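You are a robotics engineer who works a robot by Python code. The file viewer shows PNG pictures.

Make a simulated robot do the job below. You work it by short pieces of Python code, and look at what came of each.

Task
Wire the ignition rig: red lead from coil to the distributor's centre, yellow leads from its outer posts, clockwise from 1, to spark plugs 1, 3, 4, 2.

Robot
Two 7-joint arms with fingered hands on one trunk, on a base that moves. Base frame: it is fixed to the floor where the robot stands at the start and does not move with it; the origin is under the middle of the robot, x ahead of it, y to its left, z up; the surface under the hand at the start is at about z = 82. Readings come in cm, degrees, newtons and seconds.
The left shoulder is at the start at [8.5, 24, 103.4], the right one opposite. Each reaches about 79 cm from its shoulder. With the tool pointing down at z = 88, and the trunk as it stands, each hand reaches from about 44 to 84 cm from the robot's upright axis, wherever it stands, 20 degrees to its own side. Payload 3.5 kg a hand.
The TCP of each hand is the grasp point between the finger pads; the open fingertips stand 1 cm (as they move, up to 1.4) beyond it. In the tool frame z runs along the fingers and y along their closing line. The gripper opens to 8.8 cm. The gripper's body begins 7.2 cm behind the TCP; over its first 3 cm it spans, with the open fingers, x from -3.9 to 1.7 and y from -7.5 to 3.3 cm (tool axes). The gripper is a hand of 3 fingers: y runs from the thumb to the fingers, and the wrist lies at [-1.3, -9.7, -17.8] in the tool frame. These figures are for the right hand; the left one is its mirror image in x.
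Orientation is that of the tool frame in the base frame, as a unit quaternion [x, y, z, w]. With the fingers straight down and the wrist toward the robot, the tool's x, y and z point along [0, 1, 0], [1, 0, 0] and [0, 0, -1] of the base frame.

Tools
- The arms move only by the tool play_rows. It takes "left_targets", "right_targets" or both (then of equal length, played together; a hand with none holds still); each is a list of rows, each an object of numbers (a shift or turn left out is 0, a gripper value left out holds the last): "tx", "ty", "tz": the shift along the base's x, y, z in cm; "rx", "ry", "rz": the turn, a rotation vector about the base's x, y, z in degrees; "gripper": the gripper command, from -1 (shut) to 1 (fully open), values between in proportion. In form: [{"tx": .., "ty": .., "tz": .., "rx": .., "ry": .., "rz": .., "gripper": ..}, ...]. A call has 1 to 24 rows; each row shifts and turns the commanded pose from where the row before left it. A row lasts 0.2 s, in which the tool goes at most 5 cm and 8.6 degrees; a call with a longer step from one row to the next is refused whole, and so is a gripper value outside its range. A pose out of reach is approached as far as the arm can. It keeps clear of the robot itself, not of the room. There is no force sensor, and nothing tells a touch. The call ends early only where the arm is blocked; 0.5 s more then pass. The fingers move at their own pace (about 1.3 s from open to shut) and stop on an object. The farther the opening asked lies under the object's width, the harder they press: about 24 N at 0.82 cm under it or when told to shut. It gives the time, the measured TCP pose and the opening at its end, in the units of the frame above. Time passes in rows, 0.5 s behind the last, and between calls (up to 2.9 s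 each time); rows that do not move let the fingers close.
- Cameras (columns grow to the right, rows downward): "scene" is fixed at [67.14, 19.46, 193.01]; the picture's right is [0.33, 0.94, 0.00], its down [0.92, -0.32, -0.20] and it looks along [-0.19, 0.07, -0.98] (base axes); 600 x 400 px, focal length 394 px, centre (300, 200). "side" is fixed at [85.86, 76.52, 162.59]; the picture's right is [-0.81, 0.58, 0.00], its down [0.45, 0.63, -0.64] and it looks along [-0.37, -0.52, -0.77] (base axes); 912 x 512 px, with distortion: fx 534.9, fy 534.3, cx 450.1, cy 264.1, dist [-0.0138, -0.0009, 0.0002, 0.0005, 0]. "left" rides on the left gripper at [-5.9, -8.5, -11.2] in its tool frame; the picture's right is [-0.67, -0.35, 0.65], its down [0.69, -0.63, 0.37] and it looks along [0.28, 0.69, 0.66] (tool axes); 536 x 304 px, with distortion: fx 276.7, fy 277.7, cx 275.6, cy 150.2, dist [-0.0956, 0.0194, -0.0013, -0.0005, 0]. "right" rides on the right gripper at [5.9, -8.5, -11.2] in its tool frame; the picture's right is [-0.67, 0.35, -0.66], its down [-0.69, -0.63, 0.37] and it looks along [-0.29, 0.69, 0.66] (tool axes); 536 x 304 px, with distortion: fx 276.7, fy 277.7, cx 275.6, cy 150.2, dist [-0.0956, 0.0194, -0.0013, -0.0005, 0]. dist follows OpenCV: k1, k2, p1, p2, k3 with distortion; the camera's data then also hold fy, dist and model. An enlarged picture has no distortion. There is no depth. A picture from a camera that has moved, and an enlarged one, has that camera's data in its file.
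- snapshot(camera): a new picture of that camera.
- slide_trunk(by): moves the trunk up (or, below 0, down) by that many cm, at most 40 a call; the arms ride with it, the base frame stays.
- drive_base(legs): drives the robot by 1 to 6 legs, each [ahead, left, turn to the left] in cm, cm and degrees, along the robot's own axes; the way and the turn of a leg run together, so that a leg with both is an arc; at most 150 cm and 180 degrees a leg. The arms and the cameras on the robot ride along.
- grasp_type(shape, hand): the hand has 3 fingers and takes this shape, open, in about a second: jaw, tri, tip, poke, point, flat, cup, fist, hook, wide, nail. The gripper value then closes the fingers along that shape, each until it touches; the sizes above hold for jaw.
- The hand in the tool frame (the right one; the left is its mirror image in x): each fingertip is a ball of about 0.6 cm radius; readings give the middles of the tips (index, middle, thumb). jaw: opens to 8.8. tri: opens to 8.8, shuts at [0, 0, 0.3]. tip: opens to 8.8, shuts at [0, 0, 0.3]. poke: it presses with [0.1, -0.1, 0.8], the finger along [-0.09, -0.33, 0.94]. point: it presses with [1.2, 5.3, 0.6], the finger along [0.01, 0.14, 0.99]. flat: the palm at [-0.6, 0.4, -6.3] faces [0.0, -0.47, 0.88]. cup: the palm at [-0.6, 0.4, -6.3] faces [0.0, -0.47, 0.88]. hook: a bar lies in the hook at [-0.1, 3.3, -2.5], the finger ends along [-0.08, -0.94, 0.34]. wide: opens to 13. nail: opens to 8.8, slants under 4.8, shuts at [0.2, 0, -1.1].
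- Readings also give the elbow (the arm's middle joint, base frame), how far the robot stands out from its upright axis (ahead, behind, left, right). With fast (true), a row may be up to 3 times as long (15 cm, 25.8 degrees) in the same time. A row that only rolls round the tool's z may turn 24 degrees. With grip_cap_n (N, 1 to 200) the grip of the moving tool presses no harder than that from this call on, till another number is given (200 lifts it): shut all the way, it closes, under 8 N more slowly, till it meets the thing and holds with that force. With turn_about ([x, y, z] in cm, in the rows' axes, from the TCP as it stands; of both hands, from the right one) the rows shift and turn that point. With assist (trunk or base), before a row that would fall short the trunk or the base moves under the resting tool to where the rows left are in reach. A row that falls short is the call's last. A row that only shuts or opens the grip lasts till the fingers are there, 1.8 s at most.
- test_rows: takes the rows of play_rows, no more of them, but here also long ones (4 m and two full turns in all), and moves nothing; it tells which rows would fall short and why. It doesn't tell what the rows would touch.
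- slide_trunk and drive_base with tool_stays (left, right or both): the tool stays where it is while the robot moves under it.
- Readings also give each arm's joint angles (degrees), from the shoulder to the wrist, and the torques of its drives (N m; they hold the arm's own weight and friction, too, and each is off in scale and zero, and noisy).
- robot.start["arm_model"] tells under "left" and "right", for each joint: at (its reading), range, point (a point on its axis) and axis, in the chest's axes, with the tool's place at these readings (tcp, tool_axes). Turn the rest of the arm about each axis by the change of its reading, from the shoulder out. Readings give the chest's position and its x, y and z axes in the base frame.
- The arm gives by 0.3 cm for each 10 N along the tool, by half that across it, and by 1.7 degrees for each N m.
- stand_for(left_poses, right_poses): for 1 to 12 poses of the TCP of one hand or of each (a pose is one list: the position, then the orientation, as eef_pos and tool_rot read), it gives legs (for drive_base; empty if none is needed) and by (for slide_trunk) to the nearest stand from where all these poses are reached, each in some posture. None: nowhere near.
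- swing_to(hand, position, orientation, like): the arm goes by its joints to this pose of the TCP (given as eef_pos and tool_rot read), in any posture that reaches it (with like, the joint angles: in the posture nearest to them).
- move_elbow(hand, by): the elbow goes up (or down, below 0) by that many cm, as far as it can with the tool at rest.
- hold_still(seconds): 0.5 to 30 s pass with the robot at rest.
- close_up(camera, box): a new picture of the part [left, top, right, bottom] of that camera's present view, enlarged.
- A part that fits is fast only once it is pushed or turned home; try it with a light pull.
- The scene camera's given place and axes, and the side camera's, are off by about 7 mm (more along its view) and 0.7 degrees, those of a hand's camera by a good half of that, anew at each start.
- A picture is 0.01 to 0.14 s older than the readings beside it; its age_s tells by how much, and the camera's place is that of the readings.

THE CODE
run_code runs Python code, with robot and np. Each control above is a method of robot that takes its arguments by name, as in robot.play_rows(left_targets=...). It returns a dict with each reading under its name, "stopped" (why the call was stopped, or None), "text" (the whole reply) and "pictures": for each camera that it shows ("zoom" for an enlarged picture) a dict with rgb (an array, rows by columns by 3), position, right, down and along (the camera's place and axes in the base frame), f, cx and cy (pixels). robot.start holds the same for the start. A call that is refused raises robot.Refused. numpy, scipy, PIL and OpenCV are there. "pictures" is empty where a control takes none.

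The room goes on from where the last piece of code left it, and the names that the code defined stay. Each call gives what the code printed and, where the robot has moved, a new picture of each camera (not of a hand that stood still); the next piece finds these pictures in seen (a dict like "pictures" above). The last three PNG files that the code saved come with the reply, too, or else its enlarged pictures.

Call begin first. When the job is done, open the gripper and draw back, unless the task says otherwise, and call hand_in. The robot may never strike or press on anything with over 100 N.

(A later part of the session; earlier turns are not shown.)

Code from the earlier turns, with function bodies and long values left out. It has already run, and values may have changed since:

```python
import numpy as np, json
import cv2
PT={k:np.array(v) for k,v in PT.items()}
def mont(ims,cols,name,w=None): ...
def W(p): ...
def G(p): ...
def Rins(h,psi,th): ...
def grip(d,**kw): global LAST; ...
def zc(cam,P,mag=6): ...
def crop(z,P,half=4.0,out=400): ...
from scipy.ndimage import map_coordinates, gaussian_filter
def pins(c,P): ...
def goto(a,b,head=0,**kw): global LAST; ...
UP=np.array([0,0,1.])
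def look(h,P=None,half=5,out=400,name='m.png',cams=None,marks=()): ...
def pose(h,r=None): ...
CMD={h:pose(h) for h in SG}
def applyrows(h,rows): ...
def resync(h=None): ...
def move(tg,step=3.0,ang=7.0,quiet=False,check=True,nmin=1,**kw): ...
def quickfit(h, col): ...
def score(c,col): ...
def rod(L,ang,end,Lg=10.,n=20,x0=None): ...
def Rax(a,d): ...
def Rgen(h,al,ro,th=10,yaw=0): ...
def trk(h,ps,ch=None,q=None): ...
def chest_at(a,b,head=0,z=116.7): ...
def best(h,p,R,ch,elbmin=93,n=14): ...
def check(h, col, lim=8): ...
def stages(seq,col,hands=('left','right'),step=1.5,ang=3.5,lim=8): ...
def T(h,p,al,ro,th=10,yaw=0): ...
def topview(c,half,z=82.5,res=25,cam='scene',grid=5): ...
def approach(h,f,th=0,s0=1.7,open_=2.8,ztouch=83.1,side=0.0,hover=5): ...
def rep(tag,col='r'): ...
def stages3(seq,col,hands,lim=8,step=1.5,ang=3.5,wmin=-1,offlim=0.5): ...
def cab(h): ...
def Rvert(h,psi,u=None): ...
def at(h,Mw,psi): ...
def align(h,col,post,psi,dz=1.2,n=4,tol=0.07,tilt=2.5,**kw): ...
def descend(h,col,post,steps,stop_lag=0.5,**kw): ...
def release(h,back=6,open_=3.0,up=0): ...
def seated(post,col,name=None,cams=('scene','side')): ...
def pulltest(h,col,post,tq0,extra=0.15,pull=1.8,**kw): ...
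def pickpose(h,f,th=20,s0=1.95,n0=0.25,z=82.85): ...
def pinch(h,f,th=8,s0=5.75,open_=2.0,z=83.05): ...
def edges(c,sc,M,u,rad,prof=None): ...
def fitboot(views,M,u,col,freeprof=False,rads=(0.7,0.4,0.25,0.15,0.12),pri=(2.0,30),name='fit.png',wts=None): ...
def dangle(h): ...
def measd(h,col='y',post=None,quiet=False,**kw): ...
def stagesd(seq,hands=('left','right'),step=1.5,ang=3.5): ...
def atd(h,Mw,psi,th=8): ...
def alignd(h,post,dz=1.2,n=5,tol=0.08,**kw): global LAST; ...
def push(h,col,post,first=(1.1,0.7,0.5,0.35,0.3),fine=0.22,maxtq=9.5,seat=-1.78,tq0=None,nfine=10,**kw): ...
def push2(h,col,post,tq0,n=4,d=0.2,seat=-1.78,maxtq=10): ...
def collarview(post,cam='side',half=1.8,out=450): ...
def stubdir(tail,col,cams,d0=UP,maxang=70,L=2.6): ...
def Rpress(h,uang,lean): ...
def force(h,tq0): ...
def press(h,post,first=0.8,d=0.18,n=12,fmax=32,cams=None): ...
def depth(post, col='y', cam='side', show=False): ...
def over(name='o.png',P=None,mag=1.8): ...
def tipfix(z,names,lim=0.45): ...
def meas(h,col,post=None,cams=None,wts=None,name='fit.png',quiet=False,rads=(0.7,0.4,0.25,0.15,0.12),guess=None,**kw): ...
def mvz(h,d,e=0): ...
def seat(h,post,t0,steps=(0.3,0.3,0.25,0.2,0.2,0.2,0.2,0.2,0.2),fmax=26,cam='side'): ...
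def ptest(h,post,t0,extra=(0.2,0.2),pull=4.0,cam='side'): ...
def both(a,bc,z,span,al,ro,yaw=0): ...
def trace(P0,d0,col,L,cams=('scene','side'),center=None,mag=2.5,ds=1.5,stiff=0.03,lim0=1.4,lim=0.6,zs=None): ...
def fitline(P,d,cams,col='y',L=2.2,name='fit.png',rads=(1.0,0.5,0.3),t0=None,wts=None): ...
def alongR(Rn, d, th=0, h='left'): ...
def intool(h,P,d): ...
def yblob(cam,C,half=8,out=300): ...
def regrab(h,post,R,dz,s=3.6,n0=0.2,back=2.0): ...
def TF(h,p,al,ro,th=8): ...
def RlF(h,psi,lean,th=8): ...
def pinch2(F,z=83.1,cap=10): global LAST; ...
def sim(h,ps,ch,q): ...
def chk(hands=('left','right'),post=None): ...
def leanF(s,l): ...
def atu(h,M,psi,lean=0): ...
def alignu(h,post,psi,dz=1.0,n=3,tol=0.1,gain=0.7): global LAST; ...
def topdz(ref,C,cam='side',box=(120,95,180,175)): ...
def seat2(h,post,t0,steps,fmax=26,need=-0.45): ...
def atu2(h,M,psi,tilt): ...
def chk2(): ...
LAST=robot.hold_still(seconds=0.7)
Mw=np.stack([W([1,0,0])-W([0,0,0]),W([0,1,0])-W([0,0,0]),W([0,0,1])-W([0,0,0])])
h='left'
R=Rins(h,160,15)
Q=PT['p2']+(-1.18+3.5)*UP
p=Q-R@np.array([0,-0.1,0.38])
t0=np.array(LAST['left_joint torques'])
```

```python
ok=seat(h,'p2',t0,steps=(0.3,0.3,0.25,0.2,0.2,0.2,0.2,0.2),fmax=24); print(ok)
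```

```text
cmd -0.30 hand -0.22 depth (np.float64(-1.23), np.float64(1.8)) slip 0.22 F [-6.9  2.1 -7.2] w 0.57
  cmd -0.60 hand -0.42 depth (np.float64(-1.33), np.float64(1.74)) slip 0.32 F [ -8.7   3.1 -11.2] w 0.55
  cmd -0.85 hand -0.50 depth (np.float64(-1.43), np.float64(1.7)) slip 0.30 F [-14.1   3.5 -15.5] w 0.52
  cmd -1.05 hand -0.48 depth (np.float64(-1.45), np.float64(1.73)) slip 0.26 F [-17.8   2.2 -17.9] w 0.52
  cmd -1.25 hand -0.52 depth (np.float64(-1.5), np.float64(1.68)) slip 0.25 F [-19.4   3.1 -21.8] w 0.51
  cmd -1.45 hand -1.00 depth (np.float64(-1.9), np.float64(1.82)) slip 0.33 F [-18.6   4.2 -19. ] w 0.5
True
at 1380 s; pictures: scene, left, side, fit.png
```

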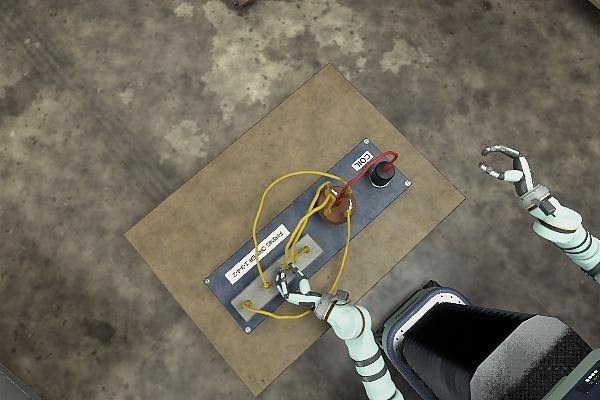

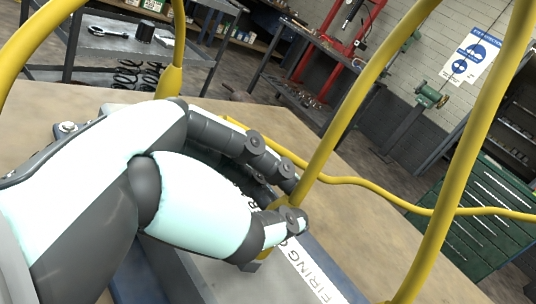

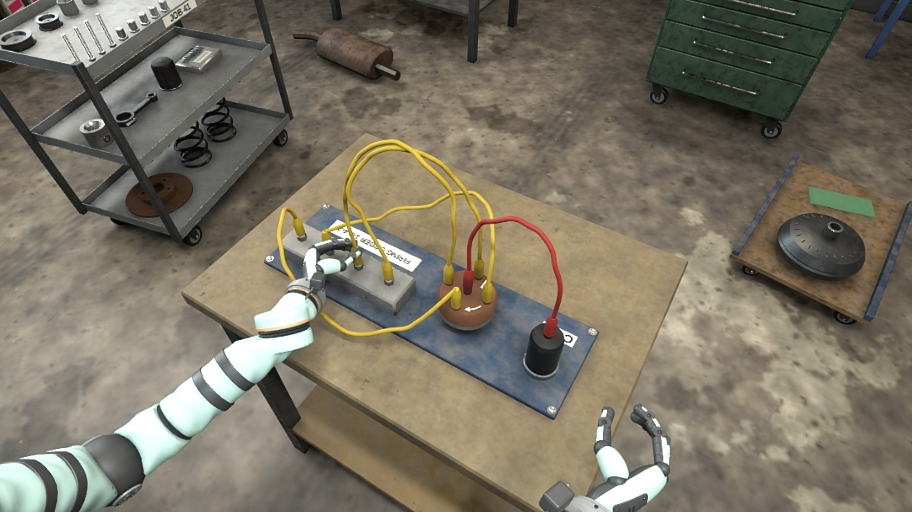

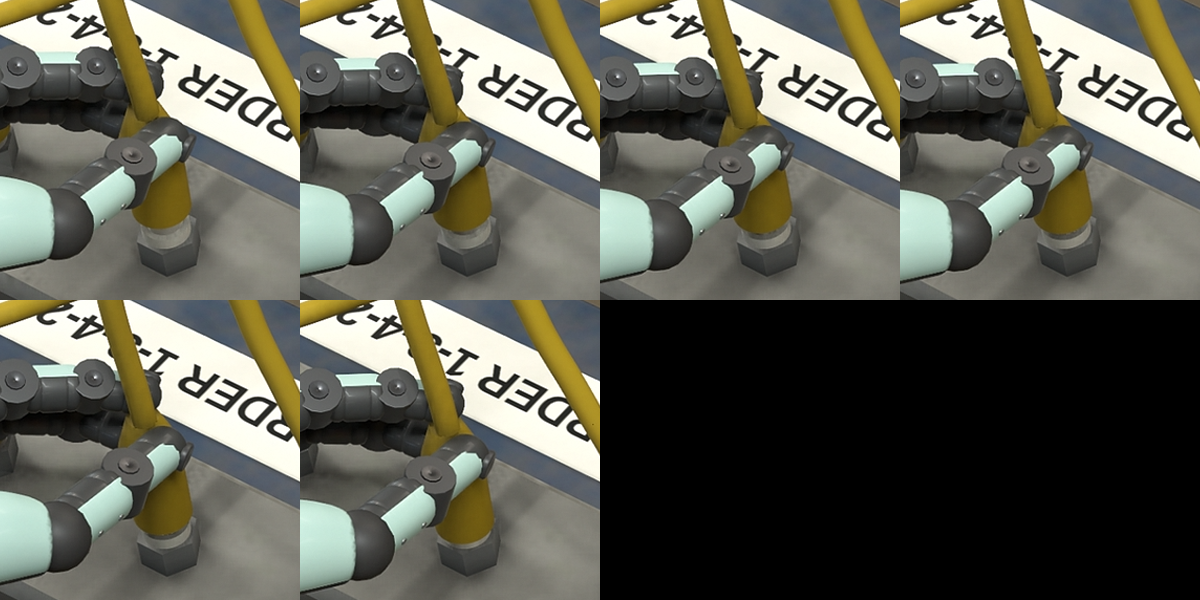

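```python
print(ptest(h,'p2',t0,extra=(),pull=3.0))
mvz(h,-0.15)
grip({h:2.6}); print(depth('p2'))
ims=look(h,Q,half=6,out=500)
```

```text
pull [2.7 1.8 4. ] steps 1 depth (np.float64(-1.9), np.float64(1.81))
True
left w 2.49 [[-0.74, 1.88, 0.43], [0.73, 1.93, 0.36], [-0.05, -2.01, 0.33]]
(np.float64(-1.9), np.float64(0.73))
at 1383 s; pictures: scene, left, side, m.png
```

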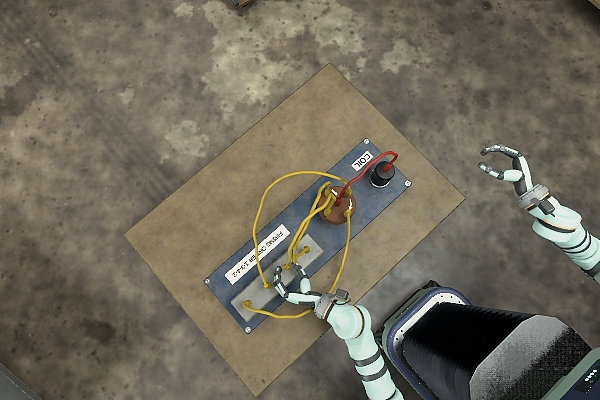

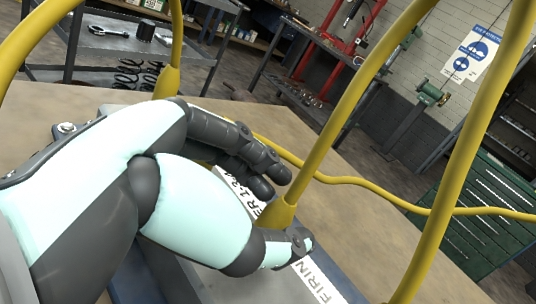

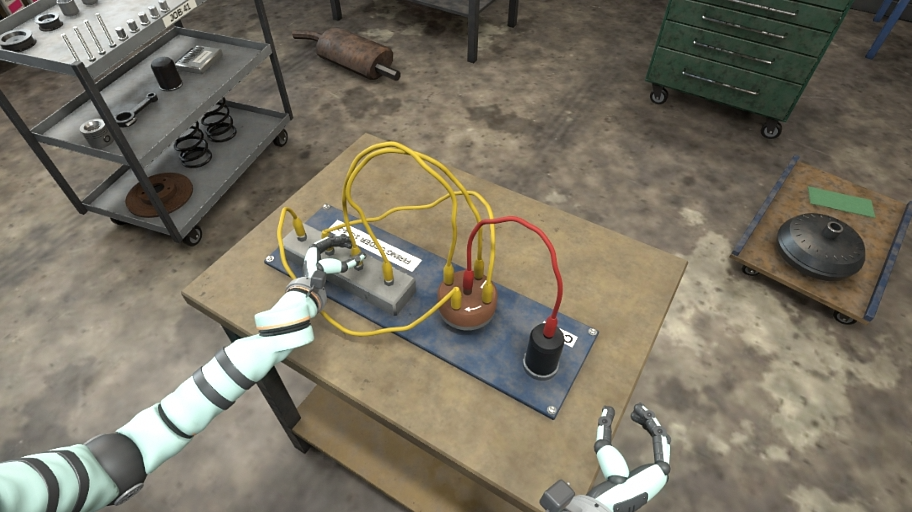

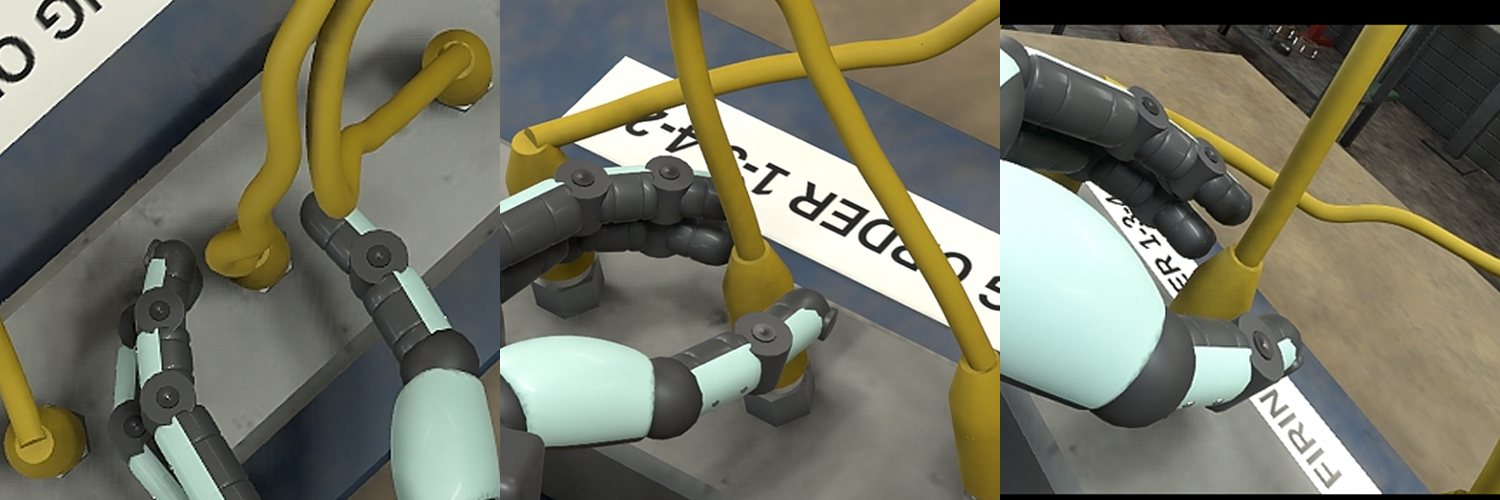

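```python
p,Rl=CMD[h]
move({h:(p-2.5*Rl[:,2]+0.6*UP,Rl)},step=0.6,ang=2)
move({h:(W([68.5,-10.4,98]),Rins(h,160,25))},step=0.8,ang=2)
move({h:(W([72,-11.6,108]),Rins(h,160,25))},step=1.2,ang=3)
move({h:(W([82,-22,112]),Rins(h,150,20))},step=2,ang=4)
robot.hold_still(seconds=2)
for k in ['coil','ctr','A','B','C','D','p1','p2','p3','p4']:
    print(k,depth(k,'r' if k in('coil','ctr') else 'y'))
over(P=W([62,2,96]),mag=1.7)
mont([collarview(k,half=2.6,out=300) for k in ['coil','ctr','A','B','C','D','p1','p2','p3','p4']],5,'fit.png')
```

```text
left at [67.02 -9.99 93.54] err [-0.03 -0.    0.13] rot 0.1 w 2.42 q [ 24.  19.  -9.  96. -15. -56. 146.] elb [114. -15.  90.]
left at [ 68.43 -10.38  98.21] err [-0.07  0.02  0.21] rot 0.3 w 2.42 q [ 28.  20.  -5. 106.   5. -78. 134.] elb [111. -15.  91.]
left at [ 72.03 -11.33 108.09] err [0.03 0.27 0.09] rot 0.2 w 2.42 q [ 33.  18.   3. 120.  19. -99. 128.] elb [109. -14.  93.]
left at [ 82.11 -21.83 111.99] err [ 0.11  0.17 -0.01] rot 0.3 w 2.42 q [ 17.  31.  31. 134.  56. -94. 116.] elb [117. -23.  93.]
coil (np.float64(-1.9), np.float64(1.76))
ctr (np.float64(-1.88), np.float64(1.67))
A (np.float64(-1.9), np.float64(0.99))
B (np.float64(-1.93), np.float64(1.26))
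C (np.float64(-1.93), np.float64(1.3))
D (np.float64(-1.9), np.float64(1.12))
p1 (np.float64(-1.85), np.float64(1.75))
p2 (np.float64(-1.9), np.float64(1.75))
p3 (np.float64(-1.85), np.float64(1.71))
p4 (np.float64(-1.85), np.float64(1.59))
(400, 600, 3) (514, 912, 3)
at 1393 s; pictures: scene, left, side, o.png, fit.png
```

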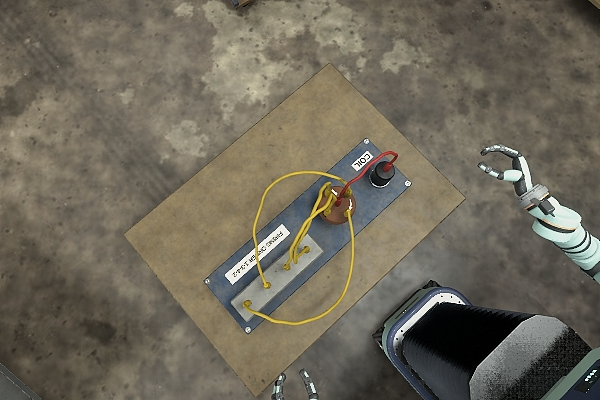

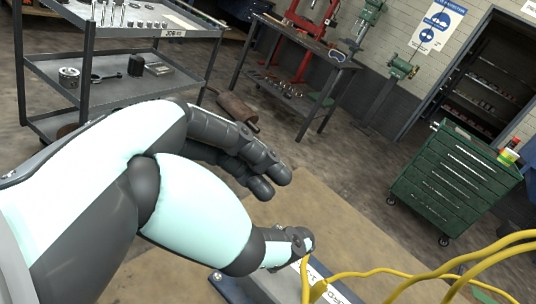

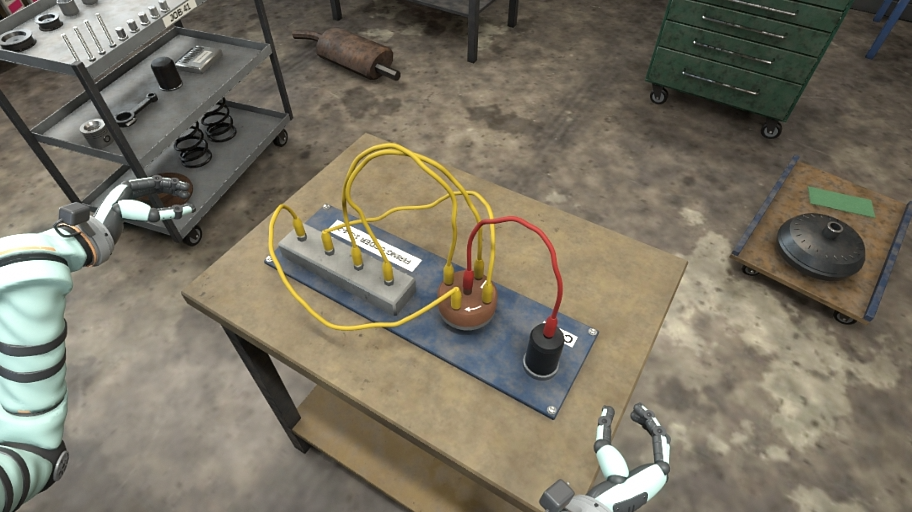

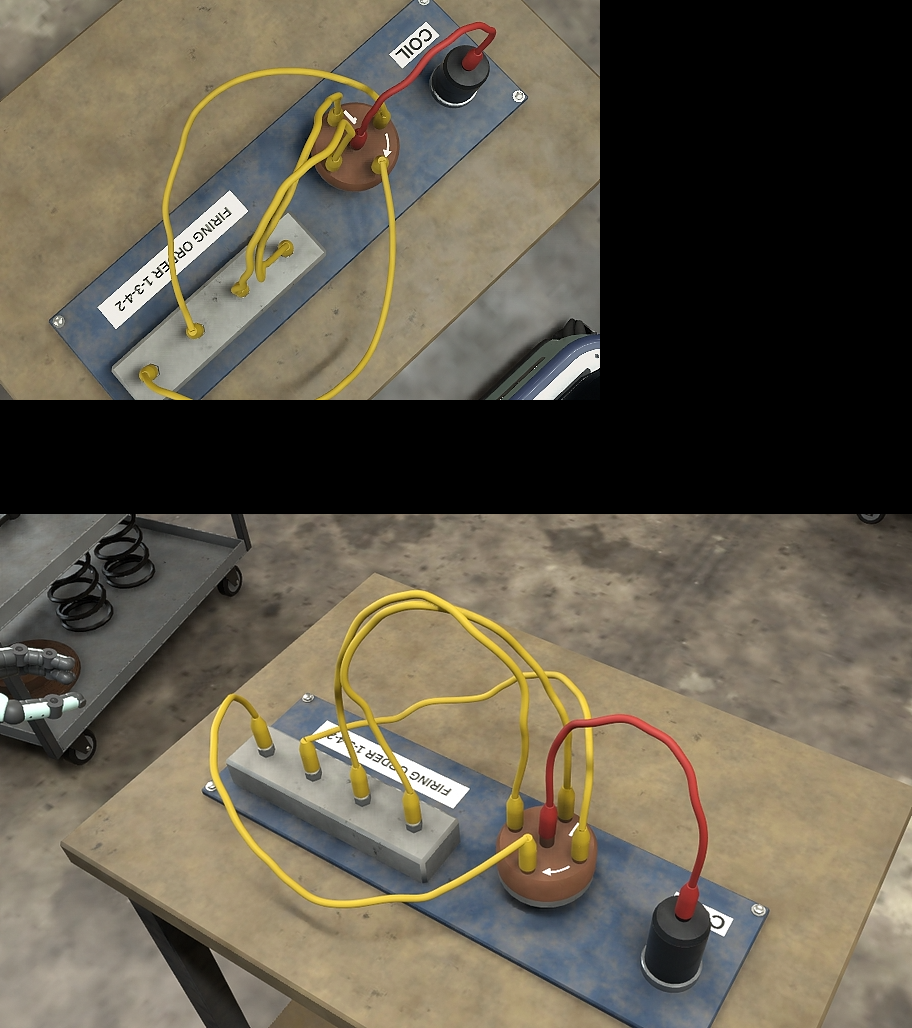

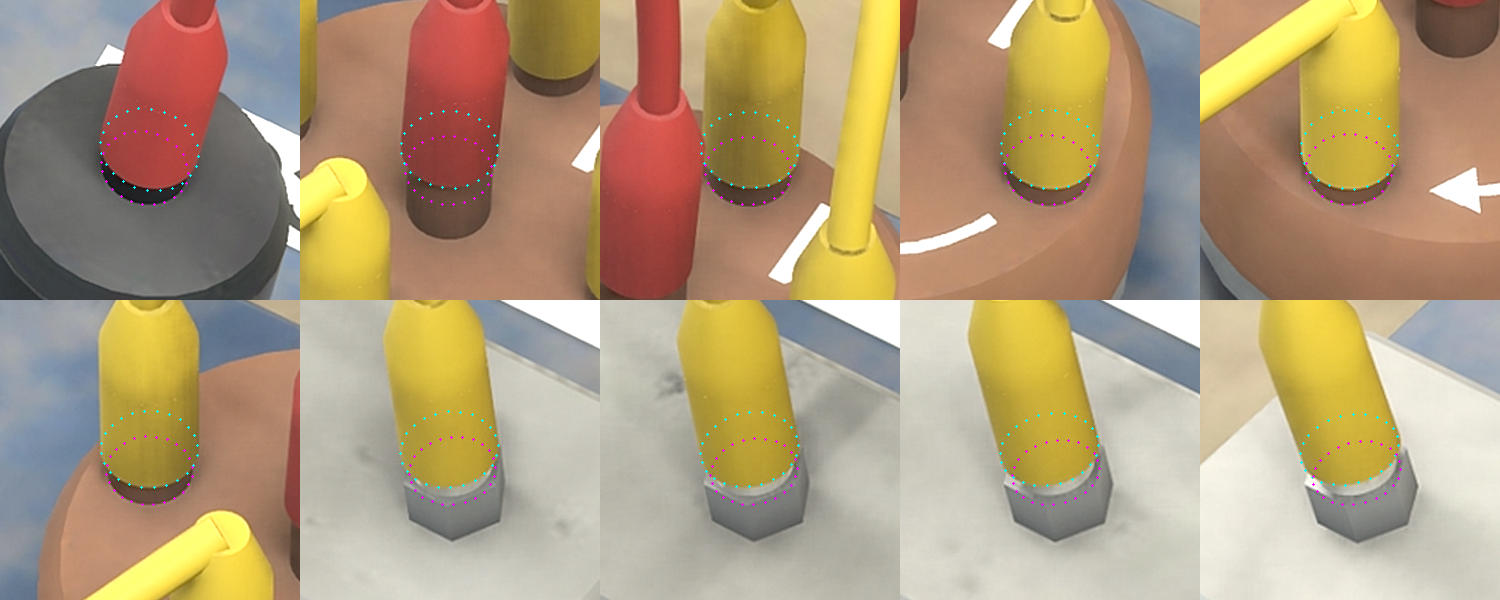

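```python
r=robot.play_rows(left_targets=[dict(gripper=1)],right_targets=[dict(gripper=1)]); LAST=r
print([ (k,r[k]) for k in r if 'stand' in k or 'out' in k])
goto(138,17.5,-180.85)
r=robot.hold_still(seconds=6); LAST=r; resync('left'); resync('right')
print(r['left_gripper_width'],r['right_gripper_width'],G(pose('left')[0]),G(pose('right')[0]))
print({k:float(depth(k,'r' if k in('coil','ctr') else 'y')[0]) for k in ['coil','ctr','A','B','C','D','p1','p2','p3','p4']})
P=W([62,2,103])
mont([crop(zc('scene',P,5),P,14,700)['rgb'],crop(zc('side',P,2.6),P,16,700)['rgb']],2,'m.png')
```

```text
[("left joints allow a turn about the tool's z of", [60.0, -30.0]), ("right joints allow a turn about the tool's z of", [60.0, -60.0]), ('stands out', [57.8, 26.5, 47.2, 40.8])]
base [ 138.44   17.27 -180.95] stopped None
8.2 8.29 [ 89.04 -21.69 111.72] [ 84.04  41.1  106.1 ]
{'coil': -1.9, 'ctr': -1.88, 'A': -1.9, 'B': -1.93, 'C': -1.95, 'D': -1.9, 'p1': -1.85, 'p2': -1.9, 'p3': -1.88, 'p4': -1.88}
at 1411 s; pictures: scene, right, left, side, m.png
```

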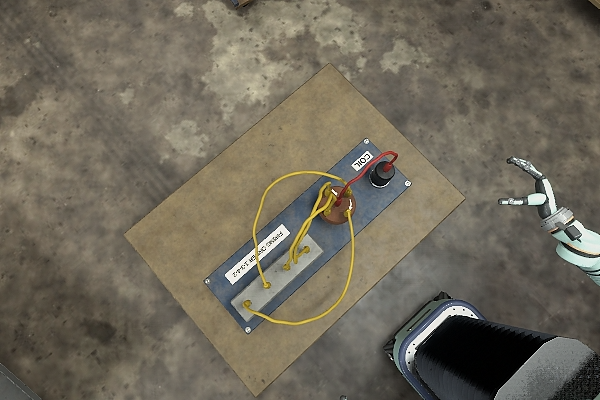

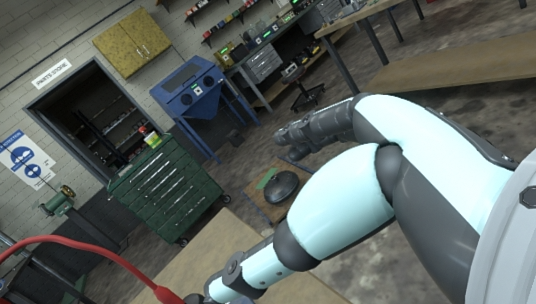

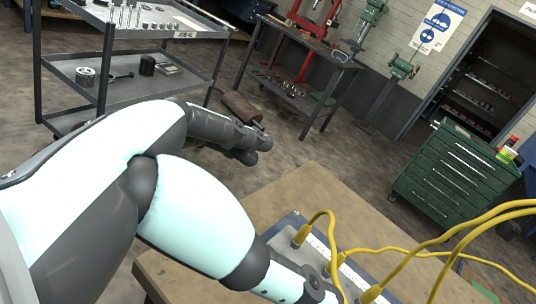

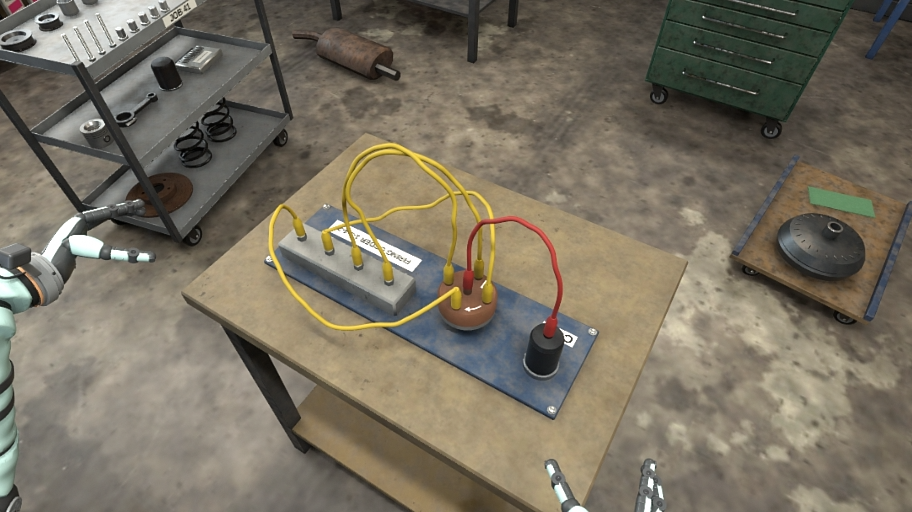

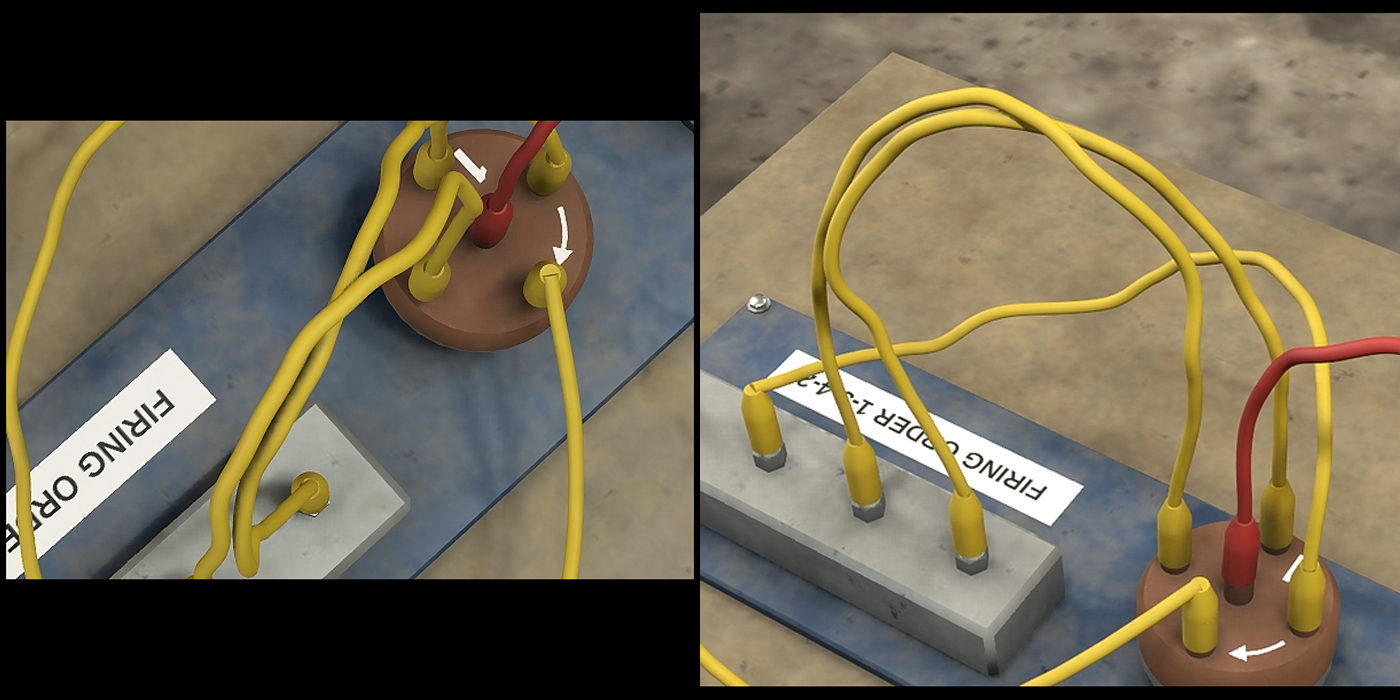

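```python
P=PT['ctr']*np.array([1,1,0])+90.2*UP
z=zc('scene',P,6)
aa,bb=np.meshgrid(np.linspace(55,67.2,610),np.linspace(17.9,5.7,610),indexing='xy')
w=np.stack([aa,bb,90.2+0*aa],-1).reshape(-1,3)@Mw+W([0,0,0]); u=pins(z,w)
im=np.stack([map_coordinates(z['rgb'][...,c].astype(float),[u[:,1],u[:,0]],order=1) for c in range(3)],-1).reshape(610,610,3).astype('u1').copy()
m=(im.min(-1)>205).astype('u1'); n,lab,st,ce=cv2.connectedComponentsWithStats(m)
for i in range(1,n):
    if st[i,4]>300:
        c=np.array([55+ce[i,0]*0.02,17.9-ce[i,1]*0.02]); print(st[i,4],c.round(1),{k:round(float(np.linalg.norm(G(PT[k])[:2]-c)),1) for k in 'ABCD'})
for k in 'ABCD':
    g=G(PT[k]); cv2.putText(im,k,(int((g[0]-55)*50)-8,int((17.9-g[1])*50)+8),0,0.9,(0,255,255),2)
mont([im],1,'m.png')
```

```text
1837 [63.8 14.2] {'A': 6.8, 'B': 2.9, 'C': 2.6, 'D': 6.6}
1828 [58.3 13.5] {'A': 1.9, 'B': 3.4, 'C': 6.7, 'D': 6.0}
at 1413 s; pictures: m.png
```

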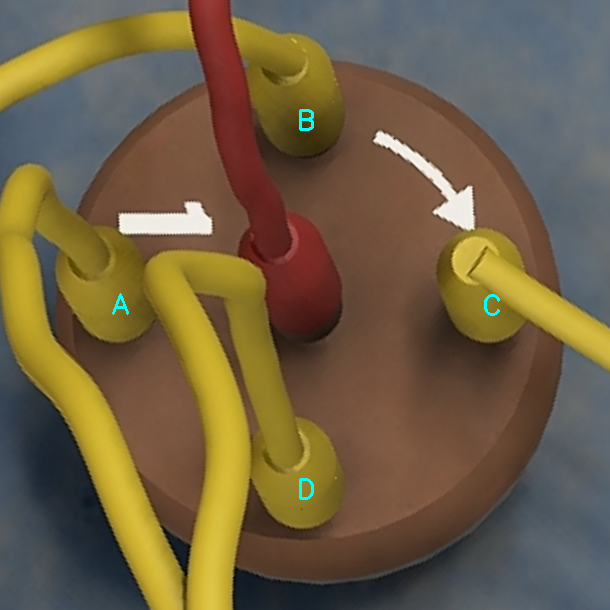

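Request:
hand_in()

```text
Handed in.
```

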